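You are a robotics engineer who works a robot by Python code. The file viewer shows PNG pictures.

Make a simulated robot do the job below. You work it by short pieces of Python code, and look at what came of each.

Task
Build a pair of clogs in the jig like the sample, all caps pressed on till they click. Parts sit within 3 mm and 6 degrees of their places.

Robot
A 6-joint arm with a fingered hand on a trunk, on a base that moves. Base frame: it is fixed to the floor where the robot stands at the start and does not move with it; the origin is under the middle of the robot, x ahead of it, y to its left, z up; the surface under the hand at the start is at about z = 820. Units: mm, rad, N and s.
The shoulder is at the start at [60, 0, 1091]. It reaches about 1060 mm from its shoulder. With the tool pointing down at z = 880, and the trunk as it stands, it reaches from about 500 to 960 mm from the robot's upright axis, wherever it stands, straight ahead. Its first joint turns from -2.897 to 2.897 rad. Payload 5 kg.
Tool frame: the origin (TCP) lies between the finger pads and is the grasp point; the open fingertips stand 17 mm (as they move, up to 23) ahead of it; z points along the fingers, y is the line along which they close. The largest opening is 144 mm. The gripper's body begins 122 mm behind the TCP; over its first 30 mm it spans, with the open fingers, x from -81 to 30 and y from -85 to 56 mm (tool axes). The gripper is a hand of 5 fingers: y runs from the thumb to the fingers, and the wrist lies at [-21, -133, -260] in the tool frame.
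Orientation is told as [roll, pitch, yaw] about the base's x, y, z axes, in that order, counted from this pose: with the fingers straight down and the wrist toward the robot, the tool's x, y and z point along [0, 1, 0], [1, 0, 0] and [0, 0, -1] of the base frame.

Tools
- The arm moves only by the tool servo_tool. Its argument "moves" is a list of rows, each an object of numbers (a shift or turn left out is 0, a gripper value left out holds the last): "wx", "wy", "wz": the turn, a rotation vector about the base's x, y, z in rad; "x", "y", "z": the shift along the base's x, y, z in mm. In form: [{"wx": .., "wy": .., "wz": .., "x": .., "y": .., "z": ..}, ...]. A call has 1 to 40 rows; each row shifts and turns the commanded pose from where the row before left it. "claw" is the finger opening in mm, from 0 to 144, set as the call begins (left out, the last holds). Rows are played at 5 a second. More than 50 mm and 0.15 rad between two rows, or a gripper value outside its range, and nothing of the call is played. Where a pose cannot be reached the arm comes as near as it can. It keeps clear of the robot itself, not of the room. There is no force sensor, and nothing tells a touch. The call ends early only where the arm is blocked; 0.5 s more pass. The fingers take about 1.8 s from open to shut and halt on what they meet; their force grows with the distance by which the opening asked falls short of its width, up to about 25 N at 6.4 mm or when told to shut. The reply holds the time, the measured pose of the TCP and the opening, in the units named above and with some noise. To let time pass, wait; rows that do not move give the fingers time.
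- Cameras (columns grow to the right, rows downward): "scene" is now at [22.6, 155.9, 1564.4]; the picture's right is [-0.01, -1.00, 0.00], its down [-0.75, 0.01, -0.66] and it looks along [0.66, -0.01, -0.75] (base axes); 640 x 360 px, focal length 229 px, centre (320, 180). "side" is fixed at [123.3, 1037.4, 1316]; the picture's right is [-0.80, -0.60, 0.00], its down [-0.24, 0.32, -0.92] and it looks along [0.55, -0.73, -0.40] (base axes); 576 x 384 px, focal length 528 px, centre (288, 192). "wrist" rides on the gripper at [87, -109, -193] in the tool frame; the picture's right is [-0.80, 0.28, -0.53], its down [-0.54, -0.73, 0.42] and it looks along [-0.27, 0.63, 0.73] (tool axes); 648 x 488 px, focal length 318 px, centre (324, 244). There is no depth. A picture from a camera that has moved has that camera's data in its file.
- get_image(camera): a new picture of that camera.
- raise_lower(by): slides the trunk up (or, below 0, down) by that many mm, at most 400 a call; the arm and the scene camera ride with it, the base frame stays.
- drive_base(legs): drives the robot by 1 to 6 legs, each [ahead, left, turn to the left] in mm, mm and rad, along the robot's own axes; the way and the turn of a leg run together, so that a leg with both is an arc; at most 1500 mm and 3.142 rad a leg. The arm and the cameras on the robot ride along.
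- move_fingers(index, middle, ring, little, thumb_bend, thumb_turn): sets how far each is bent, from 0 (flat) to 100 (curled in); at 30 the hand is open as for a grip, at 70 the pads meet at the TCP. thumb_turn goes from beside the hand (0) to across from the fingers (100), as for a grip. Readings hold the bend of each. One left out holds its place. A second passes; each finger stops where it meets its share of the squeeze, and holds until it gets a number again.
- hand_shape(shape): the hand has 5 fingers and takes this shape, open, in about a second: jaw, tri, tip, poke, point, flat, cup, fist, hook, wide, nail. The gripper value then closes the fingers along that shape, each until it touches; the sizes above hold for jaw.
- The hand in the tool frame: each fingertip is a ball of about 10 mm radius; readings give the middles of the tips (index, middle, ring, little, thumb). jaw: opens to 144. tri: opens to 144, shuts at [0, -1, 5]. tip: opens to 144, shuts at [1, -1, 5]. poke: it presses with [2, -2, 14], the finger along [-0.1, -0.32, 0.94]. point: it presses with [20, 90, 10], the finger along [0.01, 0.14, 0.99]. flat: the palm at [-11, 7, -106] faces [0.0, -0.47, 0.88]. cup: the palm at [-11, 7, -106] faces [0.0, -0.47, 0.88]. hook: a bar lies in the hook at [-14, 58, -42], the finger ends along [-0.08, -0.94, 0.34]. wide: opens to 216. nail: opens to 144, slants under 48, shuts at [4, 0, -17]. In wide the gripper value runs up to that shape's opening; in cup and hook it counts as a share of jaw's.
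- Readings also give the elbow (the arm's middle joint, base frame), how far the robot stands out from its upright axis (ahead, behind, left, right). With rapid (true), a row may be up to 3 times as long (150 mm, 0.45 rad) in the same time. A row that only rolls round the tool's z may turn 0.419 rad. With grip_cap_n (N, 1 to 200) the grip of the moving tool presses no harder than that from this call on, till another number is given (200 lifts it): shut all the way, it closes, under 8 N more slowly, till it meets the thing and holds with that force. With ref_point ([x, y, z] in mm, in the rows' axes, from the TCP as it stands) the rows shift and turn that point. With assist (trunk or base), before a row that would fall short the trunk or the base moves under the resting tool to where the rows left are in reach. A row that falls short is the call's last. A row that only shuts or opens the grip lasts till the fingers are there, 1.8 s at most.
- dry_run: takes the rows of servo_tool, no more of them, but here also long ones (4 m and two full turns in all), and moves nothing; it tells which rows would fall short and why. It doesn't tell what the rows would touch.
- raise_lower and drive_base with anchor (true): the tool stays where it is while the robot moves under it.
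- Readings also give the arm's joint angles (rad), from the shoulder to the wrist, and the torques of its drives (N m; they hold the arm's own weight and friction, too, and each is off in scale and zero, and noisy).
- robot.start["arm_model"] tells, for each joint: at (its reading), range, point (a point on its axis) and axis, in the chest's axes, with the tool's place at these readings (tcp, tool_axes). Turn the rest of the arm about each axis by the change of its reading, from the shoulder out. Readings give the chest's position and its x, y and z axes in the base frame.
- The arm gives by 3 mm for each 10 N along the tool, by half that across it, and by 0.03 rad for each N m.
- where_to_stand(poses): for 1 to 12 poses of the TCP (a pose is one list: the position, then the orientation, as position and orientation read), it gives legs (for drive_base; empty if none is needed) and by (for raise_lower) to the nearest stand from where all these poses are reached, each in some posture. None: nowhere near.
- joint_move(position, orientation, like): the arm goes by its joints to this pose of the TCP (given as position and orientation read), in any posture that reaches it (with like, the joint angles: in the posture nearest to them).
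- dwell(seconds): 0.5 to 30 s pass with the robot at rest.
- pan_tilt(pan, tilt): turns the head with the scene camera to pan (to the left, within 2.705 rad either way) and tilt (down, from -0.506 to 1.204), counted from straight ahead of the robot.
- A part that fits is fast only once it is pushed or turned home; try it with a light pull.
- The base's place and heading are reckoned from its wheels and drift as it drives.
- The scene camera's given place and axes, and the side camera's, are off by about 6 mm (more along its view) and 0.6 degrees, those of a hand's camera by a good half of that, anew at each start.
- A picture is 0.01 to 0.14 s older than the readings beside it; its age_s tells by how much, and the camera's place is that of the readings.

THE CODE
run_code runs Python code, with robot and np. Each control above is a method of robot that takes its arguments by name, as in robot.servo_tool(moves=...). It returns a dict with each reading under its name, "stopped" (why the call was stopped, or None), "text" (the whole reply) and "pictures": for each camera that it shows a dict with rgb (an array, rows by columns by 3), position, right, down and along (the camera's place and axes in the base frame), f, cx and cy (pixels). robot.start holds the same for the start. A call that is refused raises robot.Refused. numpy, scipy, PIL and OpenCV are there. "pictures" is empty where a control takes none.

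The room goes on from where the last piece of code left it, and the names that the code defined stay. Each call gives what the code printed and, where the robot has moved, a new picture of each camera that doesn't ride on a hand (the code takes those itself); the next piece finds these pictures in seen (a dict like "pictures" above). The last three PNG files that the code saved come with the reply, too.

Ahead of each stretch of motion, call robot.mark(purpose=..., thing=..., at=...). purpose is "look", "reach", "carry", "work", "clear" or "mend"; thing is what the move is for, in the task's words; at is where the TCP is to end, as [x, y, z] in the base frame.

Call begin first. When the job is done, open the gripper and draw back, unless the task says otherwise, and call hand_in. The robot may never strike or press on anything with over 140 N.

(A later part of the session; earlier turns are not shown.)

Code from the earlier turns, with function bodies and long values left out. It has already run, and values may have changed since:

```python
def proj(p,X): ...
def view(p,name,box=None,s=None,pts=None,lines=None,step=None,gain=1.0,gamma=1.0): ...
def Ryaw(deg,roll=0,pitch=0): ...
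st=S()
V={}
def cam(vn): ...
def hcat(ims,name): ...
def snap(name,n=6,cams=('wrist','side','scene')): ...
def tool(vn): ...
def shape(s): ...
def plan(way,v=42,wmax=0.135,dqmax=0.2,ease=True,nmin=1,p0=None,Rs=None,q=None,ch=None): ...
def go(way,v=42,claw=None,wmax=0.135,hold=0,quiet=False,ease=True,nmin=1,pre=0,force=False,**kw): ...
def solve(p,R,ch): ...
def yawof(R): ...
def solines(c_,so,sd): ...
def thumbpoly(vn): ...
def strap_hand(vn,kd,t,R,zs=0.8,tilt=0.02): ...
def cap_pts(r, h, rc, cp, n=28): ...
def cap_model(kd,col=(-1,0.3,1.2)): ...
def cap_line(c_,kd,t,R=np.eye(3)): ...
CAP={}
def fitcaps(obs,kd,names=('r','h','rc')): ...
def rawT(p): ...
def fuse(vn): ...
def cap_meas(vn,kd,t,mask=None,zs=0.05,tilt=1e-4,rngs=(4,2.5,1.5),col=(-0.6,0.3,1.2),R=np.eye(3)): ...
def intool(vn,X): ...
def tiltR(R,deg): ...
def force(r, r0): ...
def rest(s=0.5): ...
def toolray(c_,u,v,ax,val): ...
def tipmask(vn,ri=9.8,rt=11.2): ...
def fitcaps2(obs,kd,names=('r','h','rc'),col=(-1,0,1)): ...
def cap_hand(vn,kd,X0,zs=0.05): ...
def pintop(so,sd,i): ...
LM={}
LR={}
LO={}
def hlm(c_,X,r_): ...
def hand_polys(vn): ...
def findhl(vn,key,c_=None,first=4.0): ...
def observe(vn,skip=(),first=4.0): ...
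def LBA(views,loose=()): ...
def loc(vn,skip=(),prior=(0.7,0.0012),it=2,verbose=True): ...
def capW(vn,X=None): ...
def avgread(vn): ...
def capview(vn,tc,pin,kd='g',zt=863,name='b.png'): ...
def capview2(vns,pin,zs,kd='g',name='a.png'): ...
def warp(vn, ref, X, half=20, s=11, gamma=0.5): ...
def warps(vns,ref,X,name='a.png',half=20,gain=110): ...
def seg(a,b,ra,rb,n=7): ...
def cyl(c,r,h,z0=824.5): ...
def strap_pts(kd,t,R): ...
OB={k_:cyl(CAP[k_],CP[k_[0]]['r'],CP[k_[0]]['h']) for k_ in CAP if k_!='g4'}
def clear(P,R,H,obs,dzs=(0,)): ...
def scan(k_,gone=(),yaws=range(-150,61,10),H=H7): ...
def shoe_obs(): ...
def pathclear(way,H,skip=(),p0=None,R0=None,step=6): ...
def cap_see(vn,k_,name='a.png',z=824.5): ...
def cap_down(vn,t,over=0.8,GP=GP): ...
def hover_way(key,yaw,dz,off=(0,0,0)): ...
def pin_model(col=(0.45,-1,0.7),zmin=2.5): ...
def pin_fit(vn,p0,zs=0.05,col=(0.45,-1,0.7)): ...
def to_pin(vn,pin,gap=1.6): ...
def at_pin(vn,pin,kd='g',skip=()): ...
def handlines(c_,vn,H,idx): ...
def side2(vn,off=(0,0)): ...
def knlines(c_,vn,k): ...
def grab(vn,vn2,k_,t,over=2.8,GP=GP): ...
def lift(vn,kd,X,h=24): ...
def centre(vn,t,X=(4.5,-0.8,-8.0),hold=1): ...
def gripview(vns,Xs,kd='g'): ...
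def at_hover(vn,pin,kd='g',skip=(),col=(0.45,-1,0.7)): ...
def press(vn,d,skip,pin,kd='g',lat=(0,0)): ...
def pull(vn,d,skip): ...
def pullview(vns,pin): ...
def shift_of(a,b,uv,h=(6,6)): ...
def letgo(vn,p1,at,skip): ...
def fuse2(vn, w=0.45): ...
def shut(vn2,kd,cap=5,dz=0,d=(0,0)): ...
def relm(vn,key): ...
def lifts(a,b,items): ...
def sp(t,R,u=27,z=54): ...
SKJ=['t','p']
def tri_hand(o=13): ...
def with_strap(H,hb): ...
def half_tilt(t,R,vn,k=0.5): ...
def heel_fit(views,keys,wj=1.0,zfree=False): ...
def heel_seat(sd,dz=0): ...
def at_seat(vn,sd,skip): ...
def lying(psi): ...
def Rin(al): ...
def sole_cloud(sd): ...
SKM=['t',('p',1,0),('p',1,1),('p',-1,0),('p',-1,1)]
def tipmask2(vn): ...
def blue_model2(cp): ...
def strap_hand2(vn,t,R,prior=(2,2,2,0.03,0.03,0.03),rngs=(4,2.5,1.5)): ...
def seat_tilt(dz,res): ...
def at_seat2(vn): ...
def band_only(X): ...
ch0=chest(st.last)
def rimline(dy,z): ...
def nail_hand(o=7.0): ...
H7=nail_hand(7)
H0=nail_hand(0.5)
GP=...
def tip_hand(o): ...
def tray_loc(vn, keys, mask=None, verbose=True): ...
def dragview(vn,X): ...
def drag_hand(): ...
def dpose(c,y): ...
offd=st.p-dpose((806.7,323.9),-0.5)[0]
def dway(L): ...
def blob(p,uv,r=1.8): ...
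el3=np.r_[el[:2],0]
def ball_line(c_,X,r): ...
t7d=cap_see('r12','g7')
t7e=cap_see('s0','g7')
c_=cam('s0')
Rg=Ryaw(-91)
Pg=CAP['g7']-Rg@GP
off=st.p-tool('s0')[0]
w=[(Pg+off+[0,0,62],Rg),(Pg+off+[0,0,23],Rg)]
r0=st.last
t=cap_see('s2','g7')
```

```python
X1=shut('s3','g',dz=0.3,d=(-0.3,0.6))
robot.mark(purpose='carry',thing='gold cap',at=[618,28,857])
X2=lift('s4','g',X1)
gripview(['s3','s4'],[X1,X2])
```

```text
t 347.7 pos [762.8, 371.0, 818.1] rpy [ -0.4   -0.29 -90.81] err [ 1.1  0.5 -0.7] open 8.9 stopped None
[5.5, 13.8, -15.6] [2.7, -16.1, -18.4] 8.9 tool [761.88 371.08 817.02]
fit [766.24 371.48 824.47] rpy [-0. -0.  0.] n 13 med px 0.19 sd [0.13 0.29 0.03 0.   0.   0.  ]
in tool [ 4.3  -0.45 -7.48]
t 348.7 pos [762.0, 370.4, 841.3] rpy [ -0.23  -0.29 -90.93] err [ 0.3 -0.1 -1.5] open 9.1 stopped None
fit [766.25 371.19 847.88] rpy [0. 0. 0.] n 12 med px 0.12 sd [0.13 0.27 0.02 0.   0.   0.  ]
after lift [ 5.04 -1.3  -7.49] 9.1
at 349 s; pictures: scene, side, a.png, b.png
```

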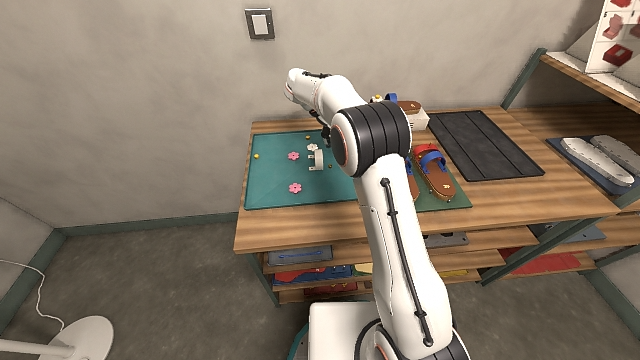

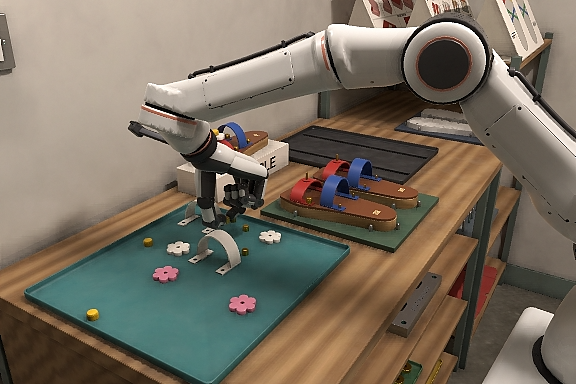

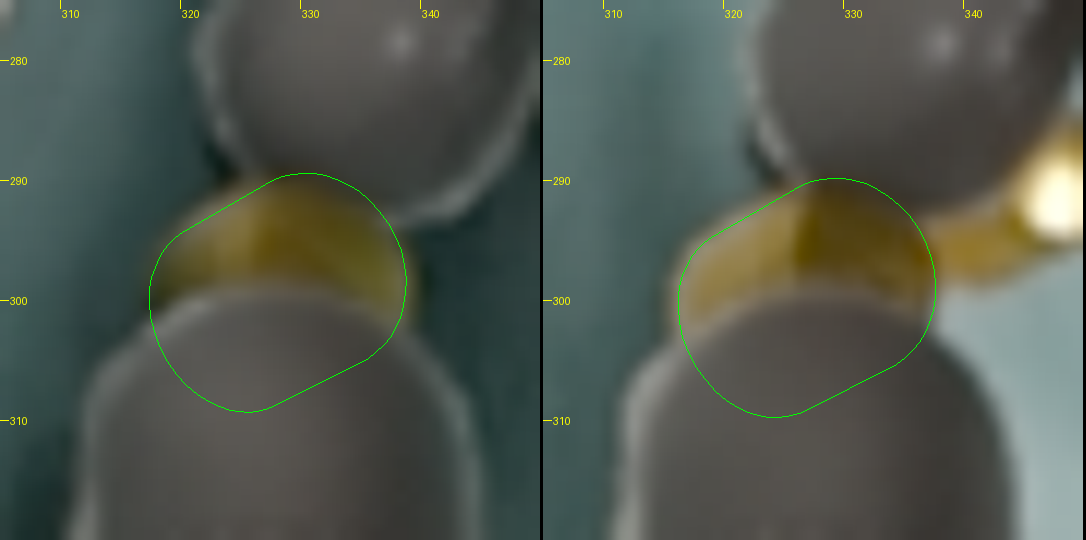

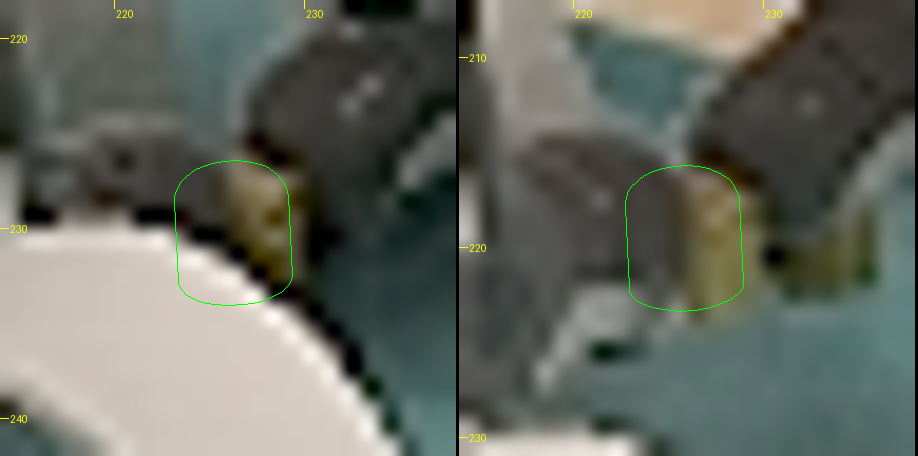

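```python
OB.pop('g7',None)
Xc=np.array([4.9,-1.3,-7.1])
def heelscan(key,yaws,H=None):
    for y in yaws:
        out=[]
        for Hh,dzs in ((H0,(26,15,5,0,-5,-9)),(H7,(-9,0,10,26))):
            m=min((clear(hover_way(key,y,dz)[0],Ryaw(y),Hh,{a:b for a,b in OB.items() if not a.startswith('pin') and not a.startswith('sole')}) +(dz,) for dz in dzs),key=lambda a:a[0]); out.append((round(m[0],1),m[1],m[2]))
        q=solve(*hover_way(key,y,0),ch0); print(y,out,None if q is None else (round(q[1],2),np.round(q[0],2)))
key=('p',-1,3); heelscan(key,range(-95,-60,5))
Ph,Rh=hover_way(key,-80,26); print(Ph)
w=[(st.p+[-15,-25,70],None),(np.r_[Ph[:2]+[8,40],928],Rh),(np.r_[Ph[:2],922],Rh),(Ph+[0,0,2],Rh)]
print(pathclear(w,H0),plan(w,[25,40,20,10])[3])
```

```text
-95 [(np.float64(-5.3), 'blue-1', -9), (np.float64(-5.2), 'blue-1', -9)] (np.float64(0.75), array([ 0.27,  0.27,  1.81, -1.09,  1.25,  1.42]))
-90 [(np.float64(-1.2), 'blue-1', -9), (np.float64(-1.1), 'blue-1', -9)] (np.float64(0.72), array([ 0.28,  0.25,  1.85, -1.08,  1.17,  1.38]))
-85 [(np.float64(1.4), 'blue-1', -9), (np.float64(3.1), 'blue-1', -9)] (np.float64(0.68), array([ 0.29,  0.22,  1.88, -1.07,  1.09,  1.34]))
-80 [(np.float64(1.5), 'blue-1', -9), (np.float64(5.2), 'blue-1', 26)] (np.float64(0.65), array([ 0.3 ,  0.2 ,  1.91, -1.05,  1.01,  1.29]))
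-75 [(np.float64(1.2), 'blue-1', -9), (np.float64(5.5), 'blue-1', -9)] (np.float64(0.62), array([ 0.32,  0.17,  1.94, -1.02,  0.93,  1.23]))
-70 [(np.float64(1.0), 'blue-1', -9), (np.float64(5.2), 'blue-1', -9)] (np.float64(0.6), array([ 0.34,  0.15,  1.97, -0.99,  0.85,  1.17]))
-65 [(np.float64(0.6), 'blue-1', -9), (np.float64(4.1), 'blue-1', -9)] (np.float64(0.58), array([ 0.36,  0.13,  1.99, -0.95,  0.77,  1.09]))
[618.26  25.86 891.91]
[(np.float64(22.6), 'g6'), (np.float64(16.7), 'red1'), (np.float64(20.0), 'blue-1'), (np.float64(4.9), 'blue-1')] {'n': 17, 'err': np.float64(0.0), 'q6': np.float64(1.07), 'marg': np.float64(0.68), 'q': array([ 0.31,  0.16,  1.88, -1.03,  1.07,  1.21])}
at 349 s; pictures: none, as the robot has not moved
```

```python
Ph,Rh=hover_way(key,-78,26)
w=[(st.p+[-15,-25,70],None),(np.r_[Ph[:2]+[8,40],928],Rh),(np.r_[Ph[:2],922],Rh),(Ph+[0,0,2],Rh)]
go(w,v=[25,40,20,10],hold=1)
print(SKM,SKJ,list(LM.keys()))
SKH=['t']+[('p',s,i) for s in(1,-1) for i in(0,1)]
pin=LM[key].copy()
pf=at_hover('s5',pin,skip=SKH+[key],col=(0.9,0.2,-1))
```

```text
t 352.9 pos [618.2, 24.7, 892.3] rpy [ -0.4   -0.06 -78.27] err [-0.1 -1.  -1.6] open 8.5 stopped None
['t', ('p', 1, 0), ('p', 1, 1), ('p', -1, 0), ('p', -1, 1)] ['t', 'p'] [('p', 1, 0), ('p', 1, 1), ('p', 1, 2), ('p', 1, 3), ('t', 1), ('j', 1, 'toe'), ('j', 1, 'fo'), ('j', 1, 'fi'), ('j', 1, 'ho'), ('j', 1, 'hi'), ('j', 1, 'h'), ('p', -1, 0), ('p', -1, 1), ('p', -1, 2), ('p', -1, 3), ('t', -1), ('j', -1, 'toe'), ('j', -1, 'fo'), ('j', -1, 'fi'), ('j', -1, 'ho'), ('j', -1, 'hi'), ('j', -1, 'h')]
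Traceback (most recent call last):
  File "code134", line 8, in at_hover
    snap(vn); loc(vn,skip=skip); c_=cam(vn); tc=capW(vn); t2=cap_hand(vn,kd,Xc); print('cap in tool',intool(vn,t2),'open',V[vn]['read']['opening'])
              ~~~^^^^^^^^^^^^^^
  File "code95", line 4, in loc
    observe(vn,skip,first=4.0 if k==0 else 2.8); keys=list(LO[vn])
    ~~~~~~~^^^^^^^^^^^^^^^^^^^^^^^^^^^^^^^^^^^^
  File "code90", line 35, in observe
    q=findhl(vn,key,c_,first)
  File "code90", line 27, in findhl
    q=blob(p,xs[j]+.5,ys[j]+.5,r=max(2.5,rp*1.25),ch=ch,sign=1,thr=0.35); dq=np.hypot(xs+.5-q[0],ys+.5-q[1]); ring=g[ys,xs][(dq>rp+1)&(dq<rp+3)]
TypeError: blob() got multiple values for argument 'r'
at 353 s; pictures: scene, side
```

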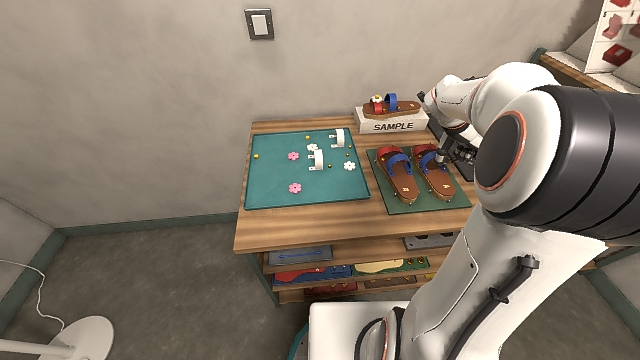

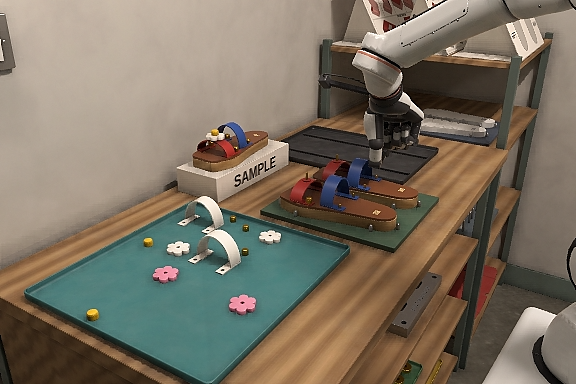

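```python
import linecache,re
for k_,v_ in linecache.cache.items():
    if k_.startswith('code') and len(v_)>2:
        src=''.join(v_[2])
        if re.search(r'^def blob\(',src,re.M):
            i=src.index('def blob('); j=re.search(r'\n\S',src[i:]); print(k_, src[i:i+(j.start() if j else 2000)])
```

```text
code9 def blob(p,u,v,r=5,ch=None,sign=-1,it=3,thr=0.25):
    a=np.array(p['rgb'],float); g=a@np.array(ch if ch is not None else [1,0,0.])
    for _ in range(it):
        u0,v0=int(u),int(v); R_=int(r+3)
        ys,xs=np.mgrid[max(v0-R_,0):min(v0+R_+1,g.shape[0]),max(u0-R_,0):min(u0+R_+1,g.shape[1])]
        d=np.hypot(xs+.5-u,ys+.5-v); pa=g[ys,xs]
        bg=np.median(pa[(d>r)&(d<r+2.5)]); wv=sign*(pa-bg)*(d<=r); wv=np.clip(wv-thr*wv.max(),0,None)
        u=(wv*(xs+.5)).sum()/wv.sum(); v=(wv*(ys+.5)).sum()/wv.sum()
    return np.array([u,v])
code199 def blob(p,uv,r=1.8):
    a=np.array(p['rgb'],float).sum(2); ys,xs=np.mgrid[0:a.shape[0],0:a.shape[1]]; u=np.array(uv,float)
    for _ in range(4):
        m=np.hypot(xs+.5-u[0],ys+.5-u[1])<r; w=np.clip(a[m]-0.6*a[m].max(),0,None); u=np.array([((xs+.5)[m]*w).sum(),((ys+.5)[m]*w).sum()])/w.sum()
    return u
at 353 s; pictures: none, as the robot has not moved
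```

```python
src=''.join(linecache.cache['code9'][2]); i=src.index('def blob('); j=re.search(r'\n\S',src[i:]); exec(src[i:i+j.start()])
SKH=list(SKM)
pin=LM[key].copy()
pf=at_hover('s5',pin,skip=SKH+[key,('j',1,'ho')],col=(-1,-0.4,0.7))
print(list(LO['s5']))
```

```text
loc s5 5 [ 0.04  0.04  0.98 -0.01 -0.02 -0.13] rms 0.35 [(('j', -1, 'toe'), [0.9, -0.3])]
fit [621.31  27.94 899.2 ] rpy [-0.  0. -0.] n 3 med px 0.03 sd [0.22 0.69 0.02 0.   0.   0.  ]
cap in tool [ 4.67 -1.73 -7.1 ] open 8.5
fit [622.54  28.65 863.01] rpy [-0.  0. -0.] n 19 med px 0.31 sd [0.24 0.15 0.02 0.   0.   0.  ]
pin fit - map [-0.32  0.66 -0.  ] cap-pin [-1.25 -0.41 26.19]
[('j', 1, 'fi'), ('p', -1, 2), ('j', -1, 'toe'), ('j', -1, 'fi'), ('j', -1, 'hi')]
at 353 s; pictures: a.png
```

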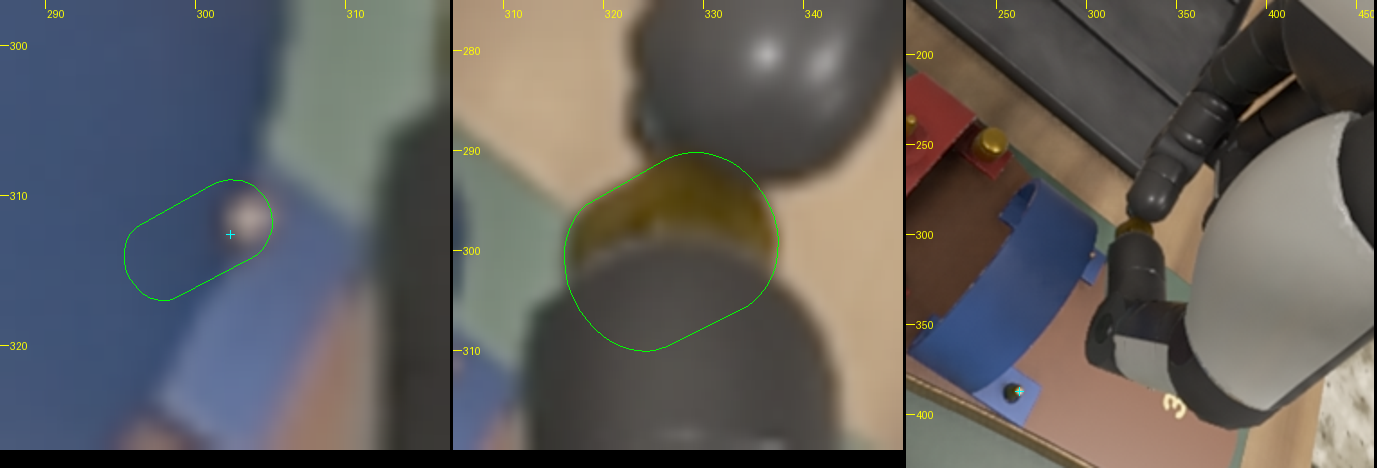

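```python
c_=cam('s5'); print(findhl('s5',key),proj(c_,hlm(c_,LM[key],LR[key])))
for k_ in LO['s5']: print(k_,np.round(LO['s5'][k_]-proj(c_,hlm(c_,LM[k_],LR[k_])),2))
r0=st.last
to_pin('s5',pin,gap=2.2)
SK=SKH+[key,('j',1,'ho')]
tc=at_pin('s6',pin,skip=SK); print(list(LO['s6']),force(V['s6']['read'],r0))
sv=side2('s6',(0.9,0)); uv=proj(sv,pin); view(sv,'b.png',(uv[0]-20,uv[1]-22,uv[0]+20,uv[1]+12),22,gamma=0.7,lines=[cap_line(sv,'g',tc),cap_line(sv,'pin',pin-[0,0,8])])
```

```text
[303.79 311.64] [303.14 311.39]
('j', 1, 'fi') [ 0.51 -0.09]
('p', -1, 2) [ 0.08 -0.03]
('j', -1, 'toe') [-0.86  0.34]
('j', -1, 'fi') [-0.3   0.08]
('j', -1, 'hi') [ 0.01 -0.11]
t 354.3 pos [620.5, 25.9, 868.0] rpy [ -0.4   -0.06 -78.27] err [ 0.9 -0.2 -1.9] open 8.5 stopped None
loc s6 5 [-0.19  0.17  0.97 -0.01 -0.01 -0.18] rms 0.19 []
fit [622.2   29.5  874.78] rpy [-0. -0. -0.] n 4 med px 0.04 sd [0.35 0.34 0.02 0.   0.   0.  ]
cap-pin [0.48 0.38 1.78] seen [-0.66  1.51  1.77] open 8.5
[('j', 1, 'fi'), ('p', -1, 2), ('j', -1, 'toe'), ('j', -1, 'fi'), ('j', -1, 'hi')] (array([ 0.96, -0.95, -0.13]), 0.4897854251188371)
at 354 s; pictures: scene, side, a.png, b.png
```

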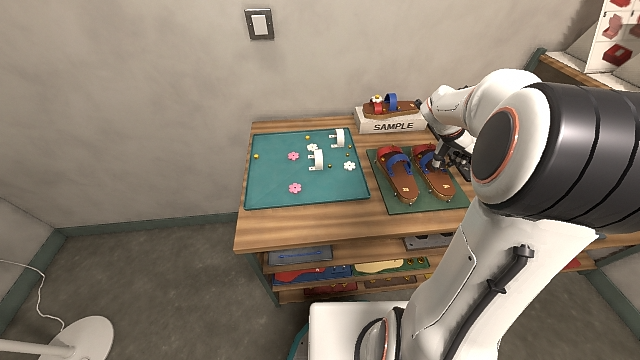

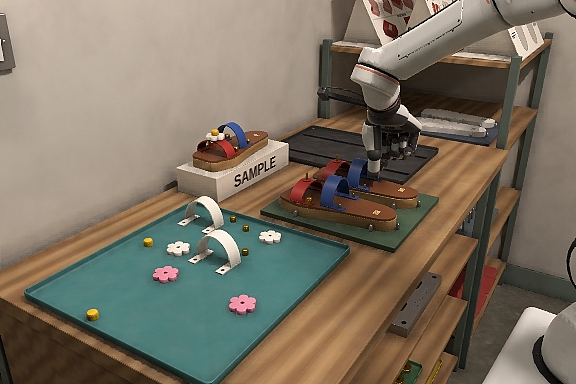

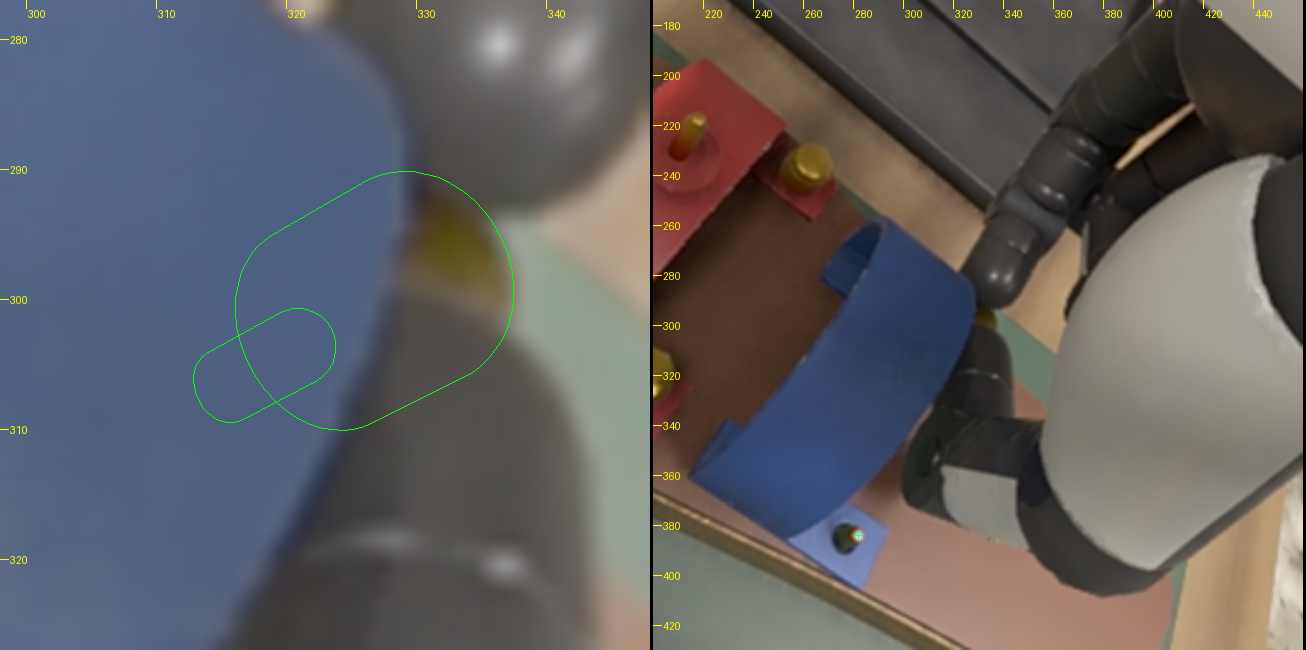

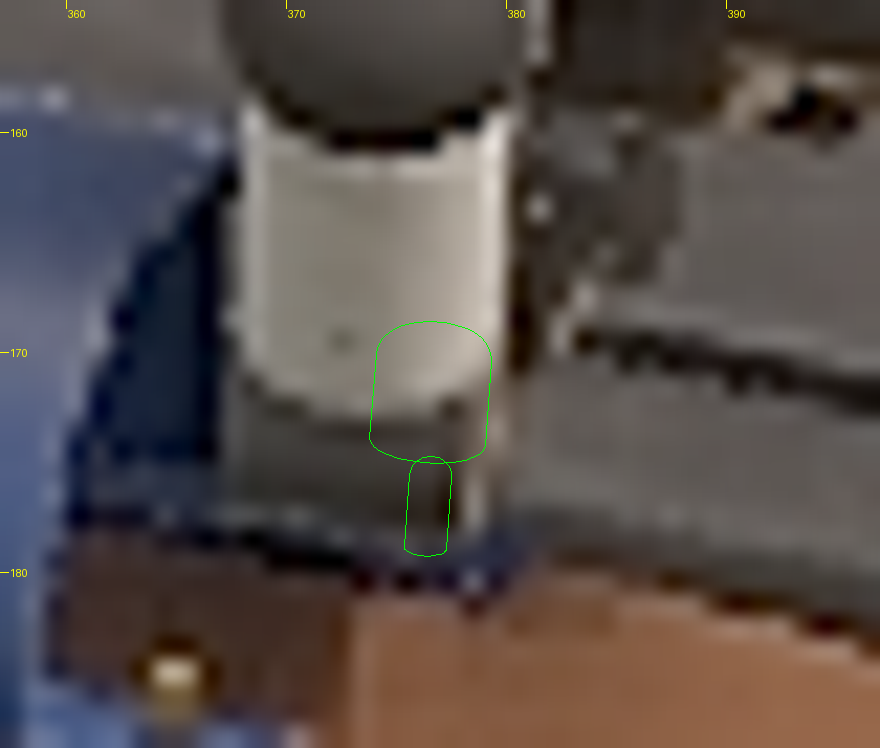

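```python
robot.mark(purpose='work',thing='gold cap',at=[620,26,857])
p1=st.p+[-0.7,-0.3,-1.0]
r=go([(p1,None),(p1+[0,0,-7.0],None)],v=[1.3,2.4],ease=False,hold=1)
snap('s7'); loc('s7',skip=SK); tc=capW('s7'); print('cap-pin',tc-pin-[0,0,2],'force',force(V['s7']['read'],r0),'open',V['s7']['read']['opening'],'off',tool('s7')[0][2]-st.p[2],tool('s6')[0][2]-st.p[2]-8)
hcat([view(cam(v_),None,(290,260,370,340),8,gamma=0.6,lines=[cap_line(cam(v_),'g',capW(v_))]) for v_ in('s6','s7')],'a.png')
```

```text
t 355.4 pos [620.1, 24.7, 861.5] rpy [ -0.4   -0.06 -78.27] err [ 1.2 -1.1 -0.4] open 8.5 stopped None
loc s7 4 [-0.56  0.45 -0.27 -0.   -0.02 -0.17] rms 0.27 []
cap-pin [-0.32  0.14 -5.6 ] force (array([ 2.96, -2.26, -0.62]), 1.2143665500278036) open 8.5 off -1.5702656420481844 -2.2046080539010973
at 355 s; pictures: scene, side, a.png
```

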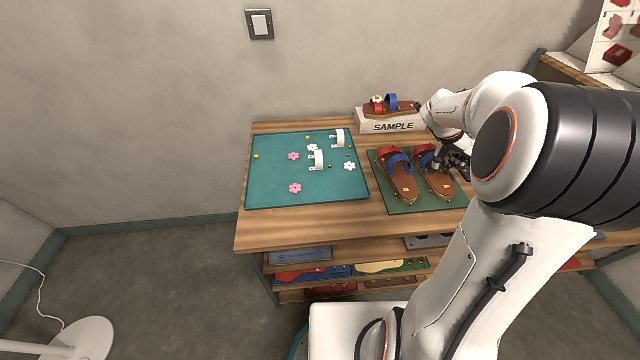

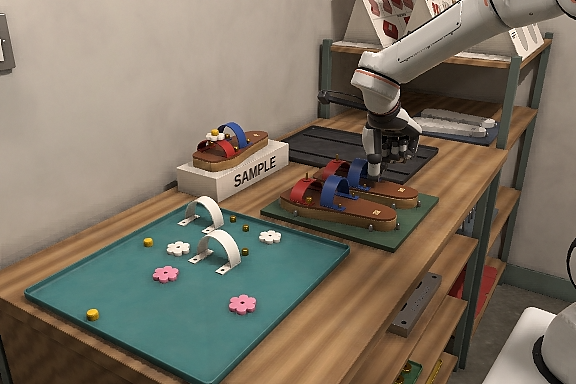

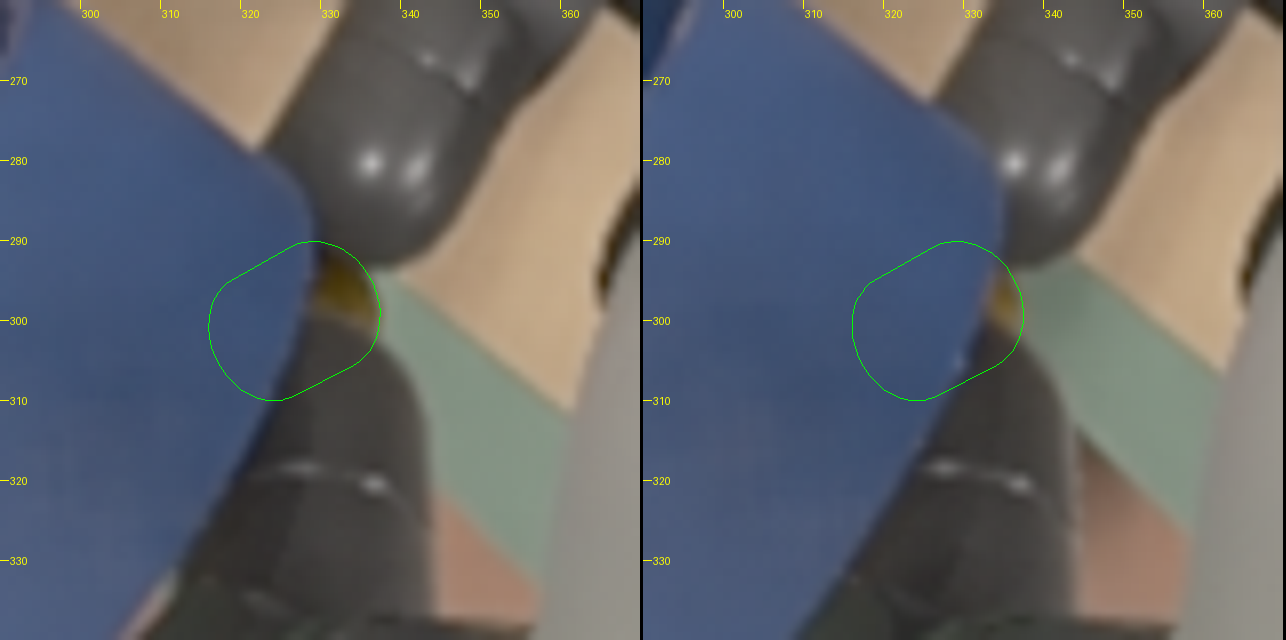

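```python
off=-1.9
df=press('s8',10.6,SK,pin)
pull('s9',df-off+6.8,SK)
pullview(['s7','s8','s9'],pin)
items=[('blue band',np.r_[LM[('p',-1,2)][:2]*.5+pin[:2]*.5+[28,2],912]),('heel',np.array([540,50,858.])),('inner pin',LM[('p',-1,2)]),('t',LM[('t',-1)]),('other shoe t',LM[('t',1)])]
lifts('s7','s9',items); lifts('s7','s8',items)
```

```text
t 356.9 pos [620.2, 24.2, 856.4] rpy [  0.17  -0.4  -77.81] err [ 1.3 -1.6  5.1] open 8.7 stopped None
loc s8 5 [-0.51 -0.01  0.81 -0.01 -0.   -0.13] rms 0.45 [(('j', -1, 'toe'), [1.3, -0.1])]
press force (array([ 0.41, -0.93, 16.33]), 16.694741608097086) tool [617.97  25.35 857.26] deflection 5.944194723988176 cap z 864.3571717524959
t 358.2 pos [619.6, 25.6, 862.0] rpy [ -0.29  -0.11 -77.92] err [ 0.7 -0.2 -4. ] open 7.0 stopped None
loc s9 4 [-0.5  -0.51  0.94 -0.02  0.01 -0.12] rms 0.47 [(('j', -1, 'toe'), [1.0, -0.2]), (('j', -1, 'hi'), [-0.1, 0.8])]
pull force (array([ 0.74, -1.61, -1.74]), -1.1008211440914055) tool [617.61  25.34 862.22] open 7.0
blue band [-0.07  0.02]
heel [0.14 0.12]
inner pin [ 0.03 -0.03]
t [0.01 0.  ]
other shoe t [0. 0.]
blue band [-0.01  0.06]
heel [0.03 0.04]
inner pin [-0.04  0.03]
t [ 0.03 -0.01]
other shoe t [ 0. -0.]
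at 358 s; pictures: scene, side, a.png, b.png
```

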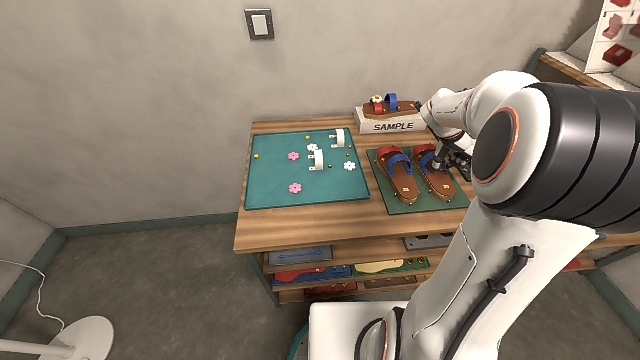

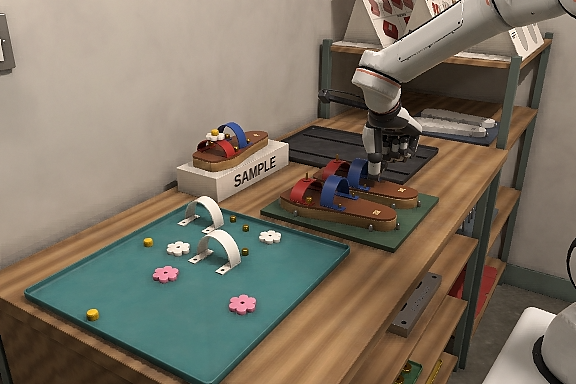

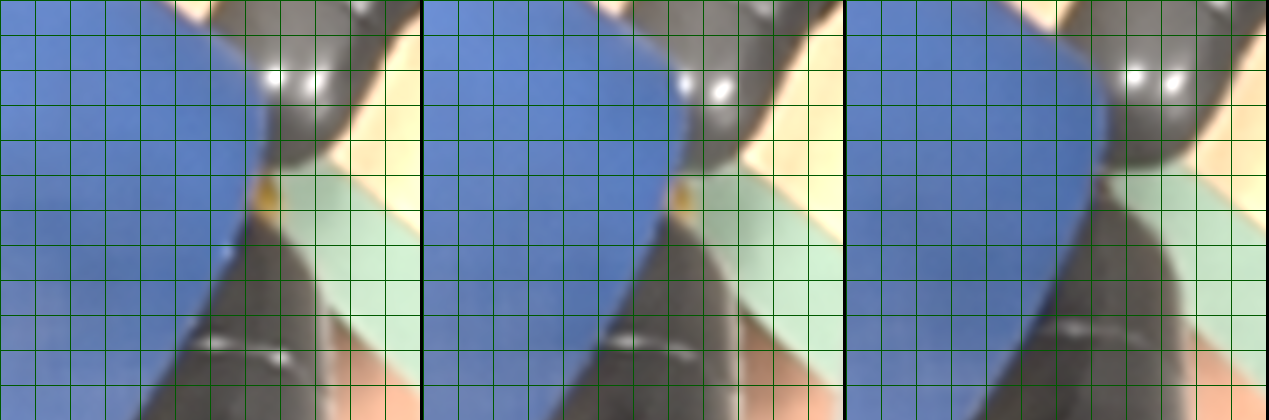

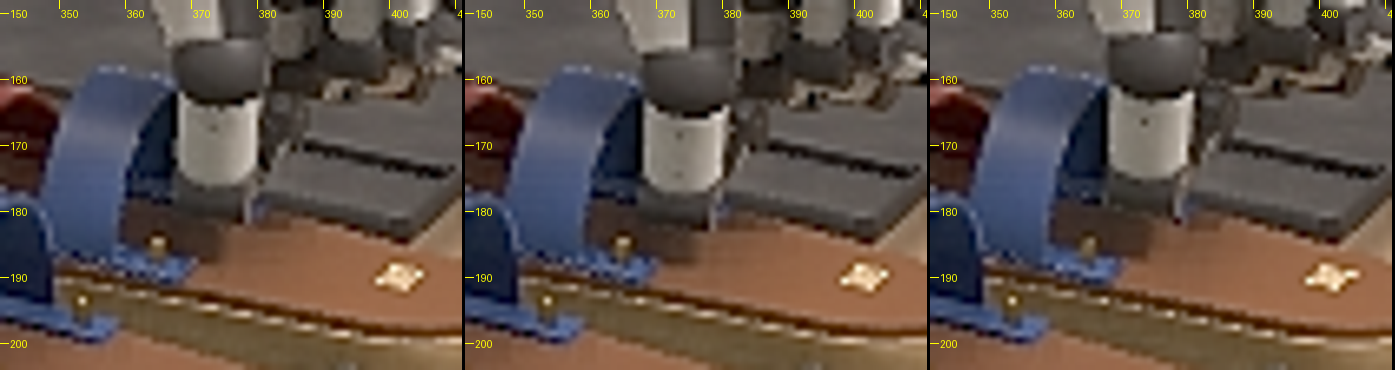

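```python
L=st.log
for i,(pp,RR,rr) in enumerate(L):
    if rr['position'][2]-pp[2]>3.0 and rr['position'][1]<260 and rr['opening']<12 and rr['opening']>5:
        ra=L[i-2][2]
        print(i,'t',rr['time_s'],np.round(pp,1),'dz',round(rr['position'][2]-pp[2],1),'free dz',round(ra['position'][2]-L[i-2][0][2],1),'F',np.round(force(rr,ra)[0],1),round(force(rr,ra)[1],1),'open',rr['opening'],'| pull z',L[i+1][2]['position'][2]-rr['position'][2],round(L[i+1][0][2]-pp[2],1),'F',round(force(L[i+1][2],ra)[1],1),'open',L[i+1][2]['opening'])
hcat([view(cam(v_),None,(315,275,355,315),11,gamma=0.5) for v_ in('s7','s8','s9')],'a.png')
print([V[v_]['read']['fingertips'][i] for v_ in('s7','s8','s9') for i in(0,4)])
```

```text
73 t 155.0 [663.7 225.  858.7] dz 3.8 free dz 1.5 F [-1.3  0.7  9.3] 8.4 open 6.2 | pull z -1.7000000000000455 -4.0 F 12.2 open 7.2
74 t 155.9 [663.7 225.  854.7] dz 6.1 free dz 1.5 F [-5.3  0.3 14.4] 10.5 open 7.2 | pull z 2.400000000000091 9.4 F -3.6 open 5.1
84 t 175.5 [673.3 151.6 852. ] dz 4.9 free dz 0.4 F [ 1.4 -0.6  8.9] 9.9 open 8.5 | pull z 0.8999999999999773 -3.5 F 14.4 open 9.7
85 t 176.4 [673.3 151.6 848.5] dz 9.3 free dz -0.4 F [-2.7  0.3 16.4] 14.4 open 9.7 | pull z 3.6000000000000227 13.0 F -1.7 open 6.3
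104 t 217.8 [675.9  92.5 850.5] dz 7.7 free dz -0.6 F [-3.5  1.2 18.9] 16.4 open 8.6 | pull z 7.099999999999909 15.3 F -0.9 open 6.3
114 t 239.9 [682.8  16.6 848.3] dz 9.2 free dz 1.1 F [-3.7  2.2 17.2] 14.5 open 7.4 | pull z 7.7999999999999545 15.3 F -1.3 open 6.2
159 t 356.9 [618.9  25.8 851.3] dz 5.1 free dz -1.9 F [-0.6  0.  16.5] 16.2 open 8.7 | pull z 5.600000000000023 14.6 F -1.6 open 7.0
[[5.5, 13.8, -15.6], [3.4, -16.0, -17.5], [4.0, 12.2, -16.8], [4.0, -15.0, -19.4], [4.0, 12.2, -16.8], [4.5, -14.9, -17.9]]
at 358 s; pictures: a.png
```

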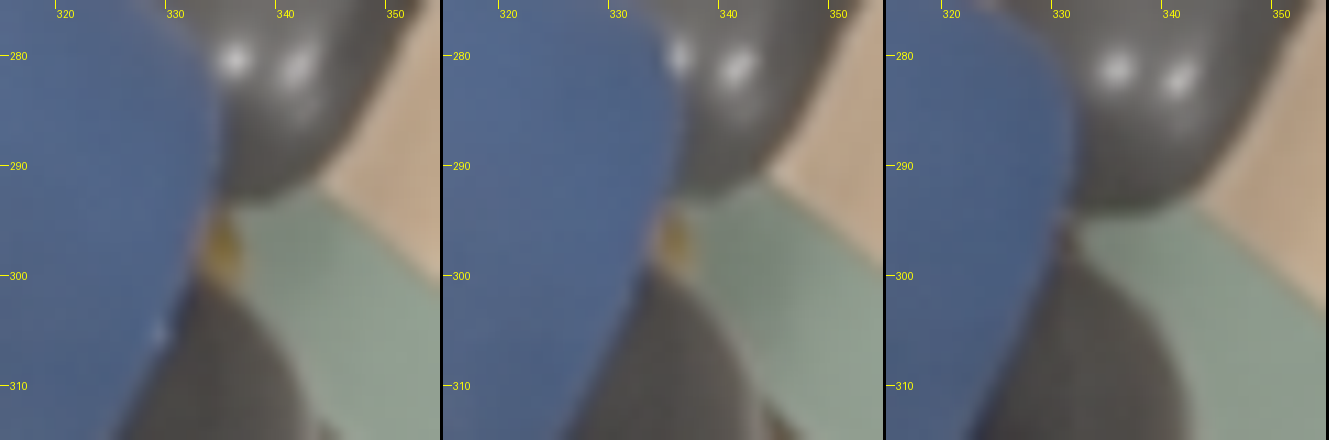

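```python
robot.mark(purpose='clear',thing='gold cap',at=[620,40,930])
r=robot.servo_tool(moves=[dict(x=0.0)],claw=22,grip_cap_n=25); st.last=r; print(r['opening'],r['time_s'])
snap('s10'); loc('s10',skip=SK)
w=[(st.p+[-2,0,30],None),(st.p+[-4,4,60],None)]
print(pathclear(w,H7,skip=('pin-13',)))
go(w,v=[12,20])
snap('s11'); loc('s11',skip=SK)
seat=np.r_[pin[:2],864.3]
ims=[]
for v_ in('s10','s11'):
    c_=cam(v_); uv=proj(c_,seat+[0,0,6]); ims.append(view(c_,None,(uv[0]-22,uv[1]-22,uv[0]+22,uv[1]+22),10,gamma=0.6,lines=[cap_line(c_,'g',seat)]))
sv=side2('s11',(0.9,0)); uv=proj(sv,seat); ims.append(view(sv,None,(uv[0]-11,uv[1]-13,uv[0]+11,uv[1]+9),20,gamma=0.7,lines=[cap_line(sv,'g',seat)]))
hcat(ims,'a.png')
```

```text
21.8 359.7
loc s10 4 [-0.27 -0.14  1.04 -0.    0.03 -0.04] rms 0.44 [(('p', -1, 2), [0.0, -0.8])]
[(np.float64(7.1), 'blue-1'), (np.float64(7.6), 'blue-1')]
t 361.5 pos [614.3, 30.5, 923.8] rpy [ -0.29  -0.11 -77.92] err [-0.6  0.7 -2.2] open 22.0 stopped None
loc s11 6 [-0.09 -0.2   1.11 -0.01 -0.01 -0.02] rms 0.24 []
at 361 s; pictures: scene, side, a.png
```

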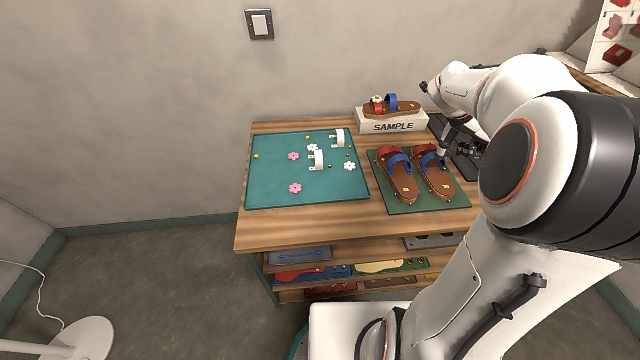

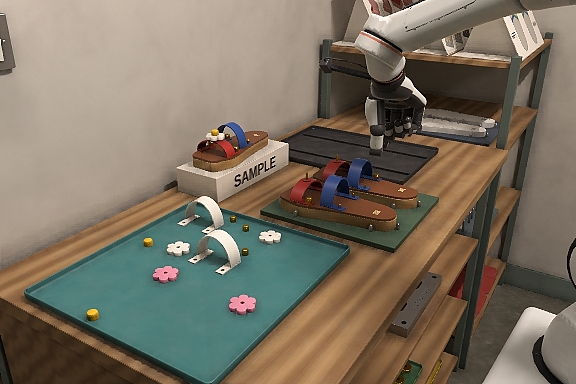

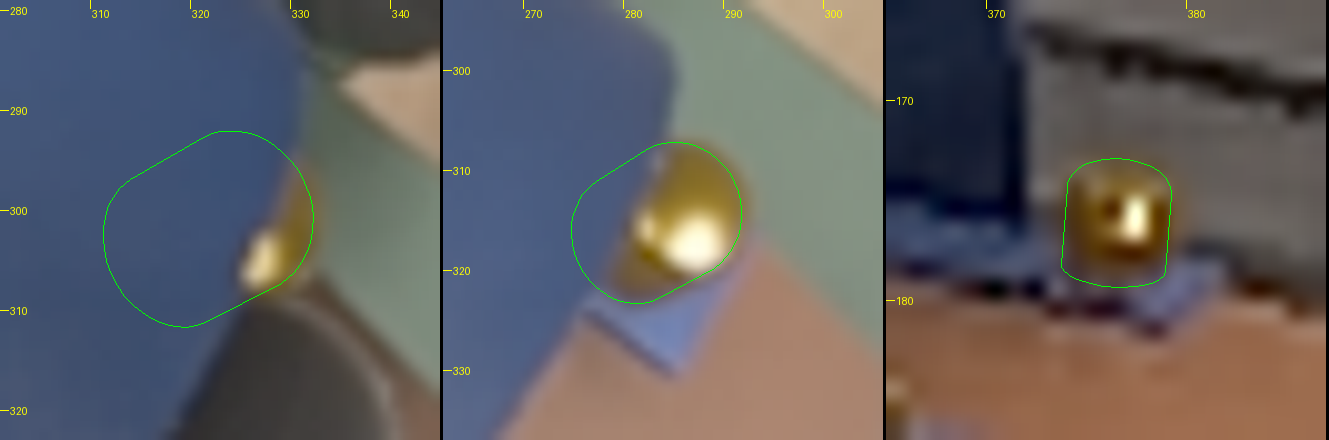

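```python
OB['cm13']=cyl(pin,5.85,11.8,864.3); SKH.append(('p',-1,3))
scan('g8',(),range(-2,12,1))
Rg=Ryaw(4.5); Pg=CAP['g8']-Rg@GP; print(Pg)
offt=np.array([-0.8,0.6,1.8])
w=[(st.p+[15,50,8],Ryaw(-65)),(np.r_[Pg[:2]+[-12,-25],915],Ryaw(-3)),(np.r_[Pg[:2],885]+offt,Rg),(Pg+offt+[0,0,25],Rg)]
print(pathclear(w,H7),plan(w,[30,40,22,12])[3])
robot.mark(purpose='reach',thing='gold cap',at=list(map(float,Pg)))
go(w,v=[30,40,22,12],hold=1)
snap('u1'); fuse2('u1',0.3); t=cap_see('u1','g8'); print(V['u1']['read']['fingertips'])
```

```text
g8  0:0g6(m0.8,q6 0.4) 1:1g6(m0.8,q6 0.4) 2:2g6(m0.8,q6 0.4) 3:2g6(m0.8,q6 0.4) 4:3g6(m0.8,q6 0.4) 5:3rim(m0.8,q6 0.4) 6:3rim(m0.8,q6 0.4) 7:2rim(m0.8,q6 0.4) 8:1rim(m0.8,q6 0.4) 9:1rim(m0.8,q6 0.4) 10:0rim(m0.8,q6 0.4)
[790.97 322.11 816.5 ]
[(np.float64(25.2), 'blue-1'), (np.float64(24.9), 'red1'), (np.float64(28.1), 'w1'), (np.float64(9.3), 'w1')] {'n': 17, 'err': np.float64(0.0), 'q6': np.float64(0.46), 'marg': np.float64(0.65), 'q': array([ 0.  ,  0.38,  1.72,  0.01,  0.46, -0.31])}
t 365.1 pos [791.0, 322.8, 840.9] rpy [-0.17  0.29  4.3 ] err [ 0.8  0.1 -2.4] open 22.0 stopped None
fit [790.15 326.32 824.5 ] rpy [-0. -0. -0.] n 21 med px 0.17 sd [0.14 0.11 0.03 0.   0.   0.  ]
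cap [790.15 326.32 824.5 ] in tool [ 4.   -0.07 16.12] tool [790.6  322.4  840.63] cmd [790.17 322.71 843.3 ]
[[3.8, 21.3, -15.7], [-12.3, -5.6, -66.7], [-34.6, -10.2, -79.2], [-51.9, -11.8, -87.8], [3.6, -22.6, -17.6]]
at 365 s; pictures: scene, side, a.png
```

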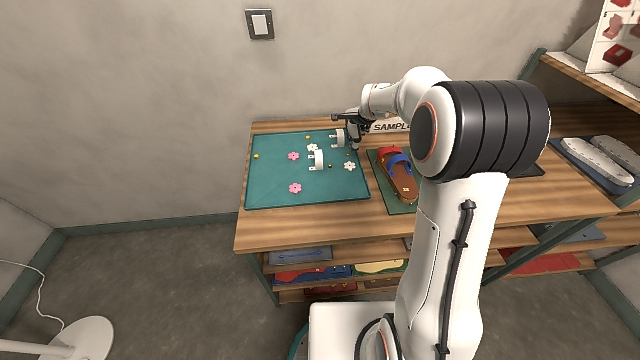

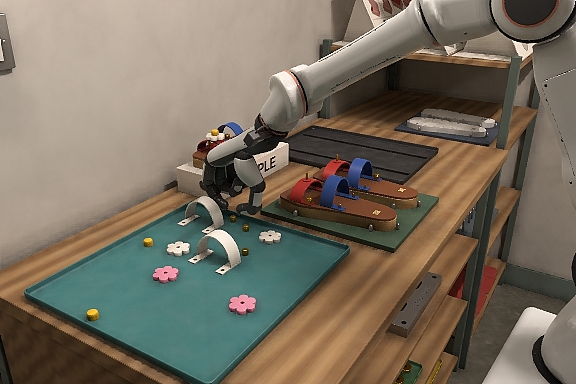

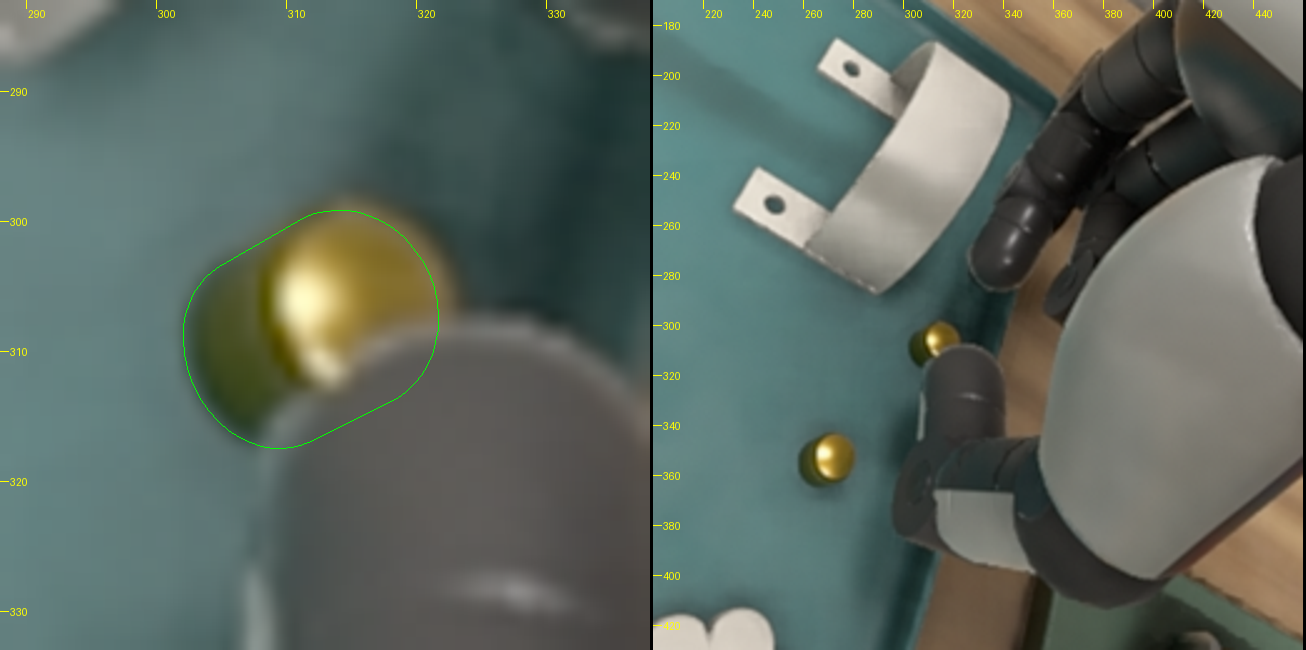

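```python
r0=st.last
centre('u1',t,X=(4.7,-1.0,-8.2))
snap('u2'); fuse('u2'); t=cap_see('u2','g8'); print(V['u2']['read']['fingertips'], force(V['u2']['read'],r0))
```

```text
t 366.2 pos [790.9, 322.3, 819.2] rpy [-0.17  0.    4.35] err [-0.1  0.3  0.2] open 22.1 stopped None
force (array([ 0.69, -0.49,  3.11]), 3.4517741062107103)
fit [788.27 326.85 824.5 ] rpy [-0. -0.  0.] n 24 med px 0.25 sd [0.14 0.14 0.03 0.   0.   0.  ]
cap [788.27 326.85 824.5 ] in tool [ 5.2  -2.49 -6.63] tool [791.15 321.84 817.89] cmd [791.04 321.99 818.98]
[[3.8, 21.3, -15.7], [-12.3, -5.6, -66.7], [-34.6, -10.2, -79.2], [-51.9, -11.8, -87.8], [3.6, -22.6, -17.6]] (array([ 0.69, -0.49,  3.11]), 3.4517741062107103)
at 366 s; pictures: scene, side, a.png
```

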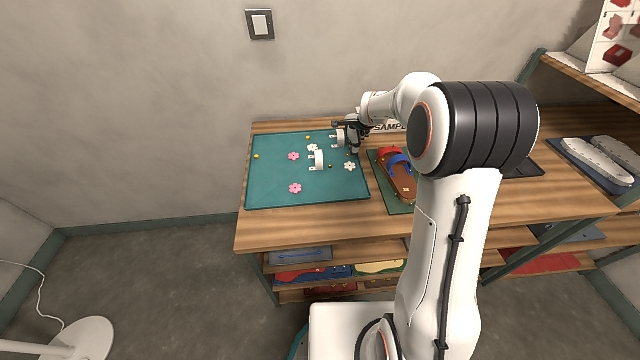

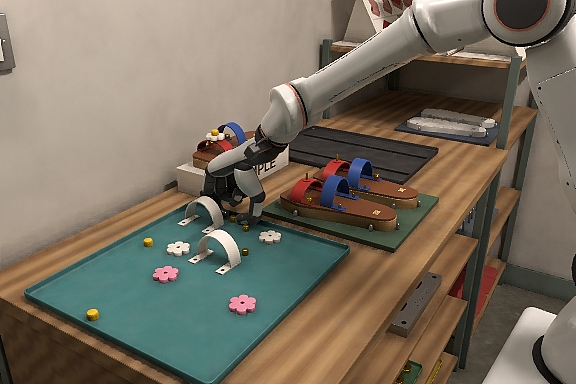

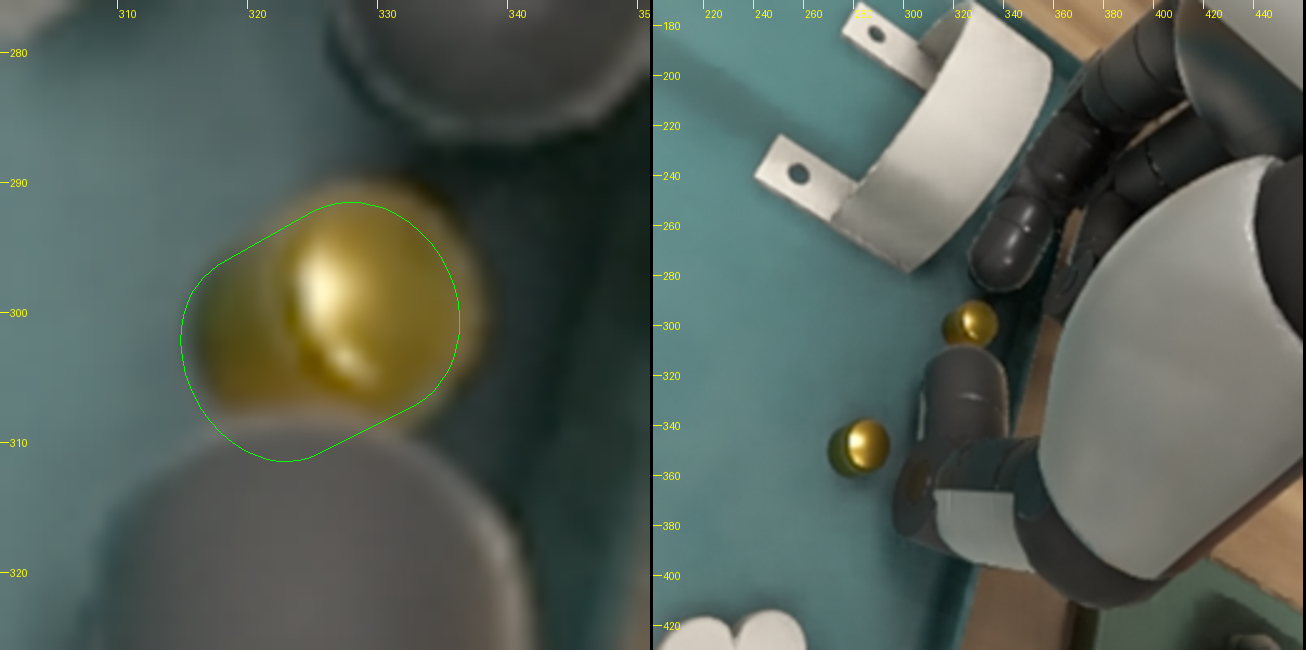

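```python
X1=shut('u3','g',dz=0.2,d=(-0.6,0.1))
robot.mark(purpose='carry',thing='gold cap',at=[612,89,857])
X2=lift('u4','g',X1)
gripview(['u3','u4'],[X1,X2])
```

```text
t 368.3 pos [791.4, 324.6, 818.5] rpy [-0.17  0.11  4.35] err [ 1.   2.5 -0.3] open 8.6 stopped None
[4.5, 13.0, -17.7] [3.1, -16.2, -19.1] 8.6 tool [791.39 322.77 816.45]
fit [789.35 327.35 824.49] rpy [ 0.  0. -0.] n 12 med px 0.28 sd [0.29 0.15 0.03 0.   0.   0.  ]
in tool [ 4.7  -1.7  -8.05]
t 369.3 pos [789.3, 323.1, 841.1] rpy [-0.17  0.11  4.35] err [-1.1  1.  -1.7] open 7.5 stopped None
fit [787.13 327.93 848.4 ] rpy [0. 0. 0.] n 12 med px 0.16 sd [0.26 0.11 0.02 0.   0.   0.  ]
after lift [ 5.76 -1.94 -8.05] 7.5
at 369 s; pictures: scene, side, a.png, b.png
```

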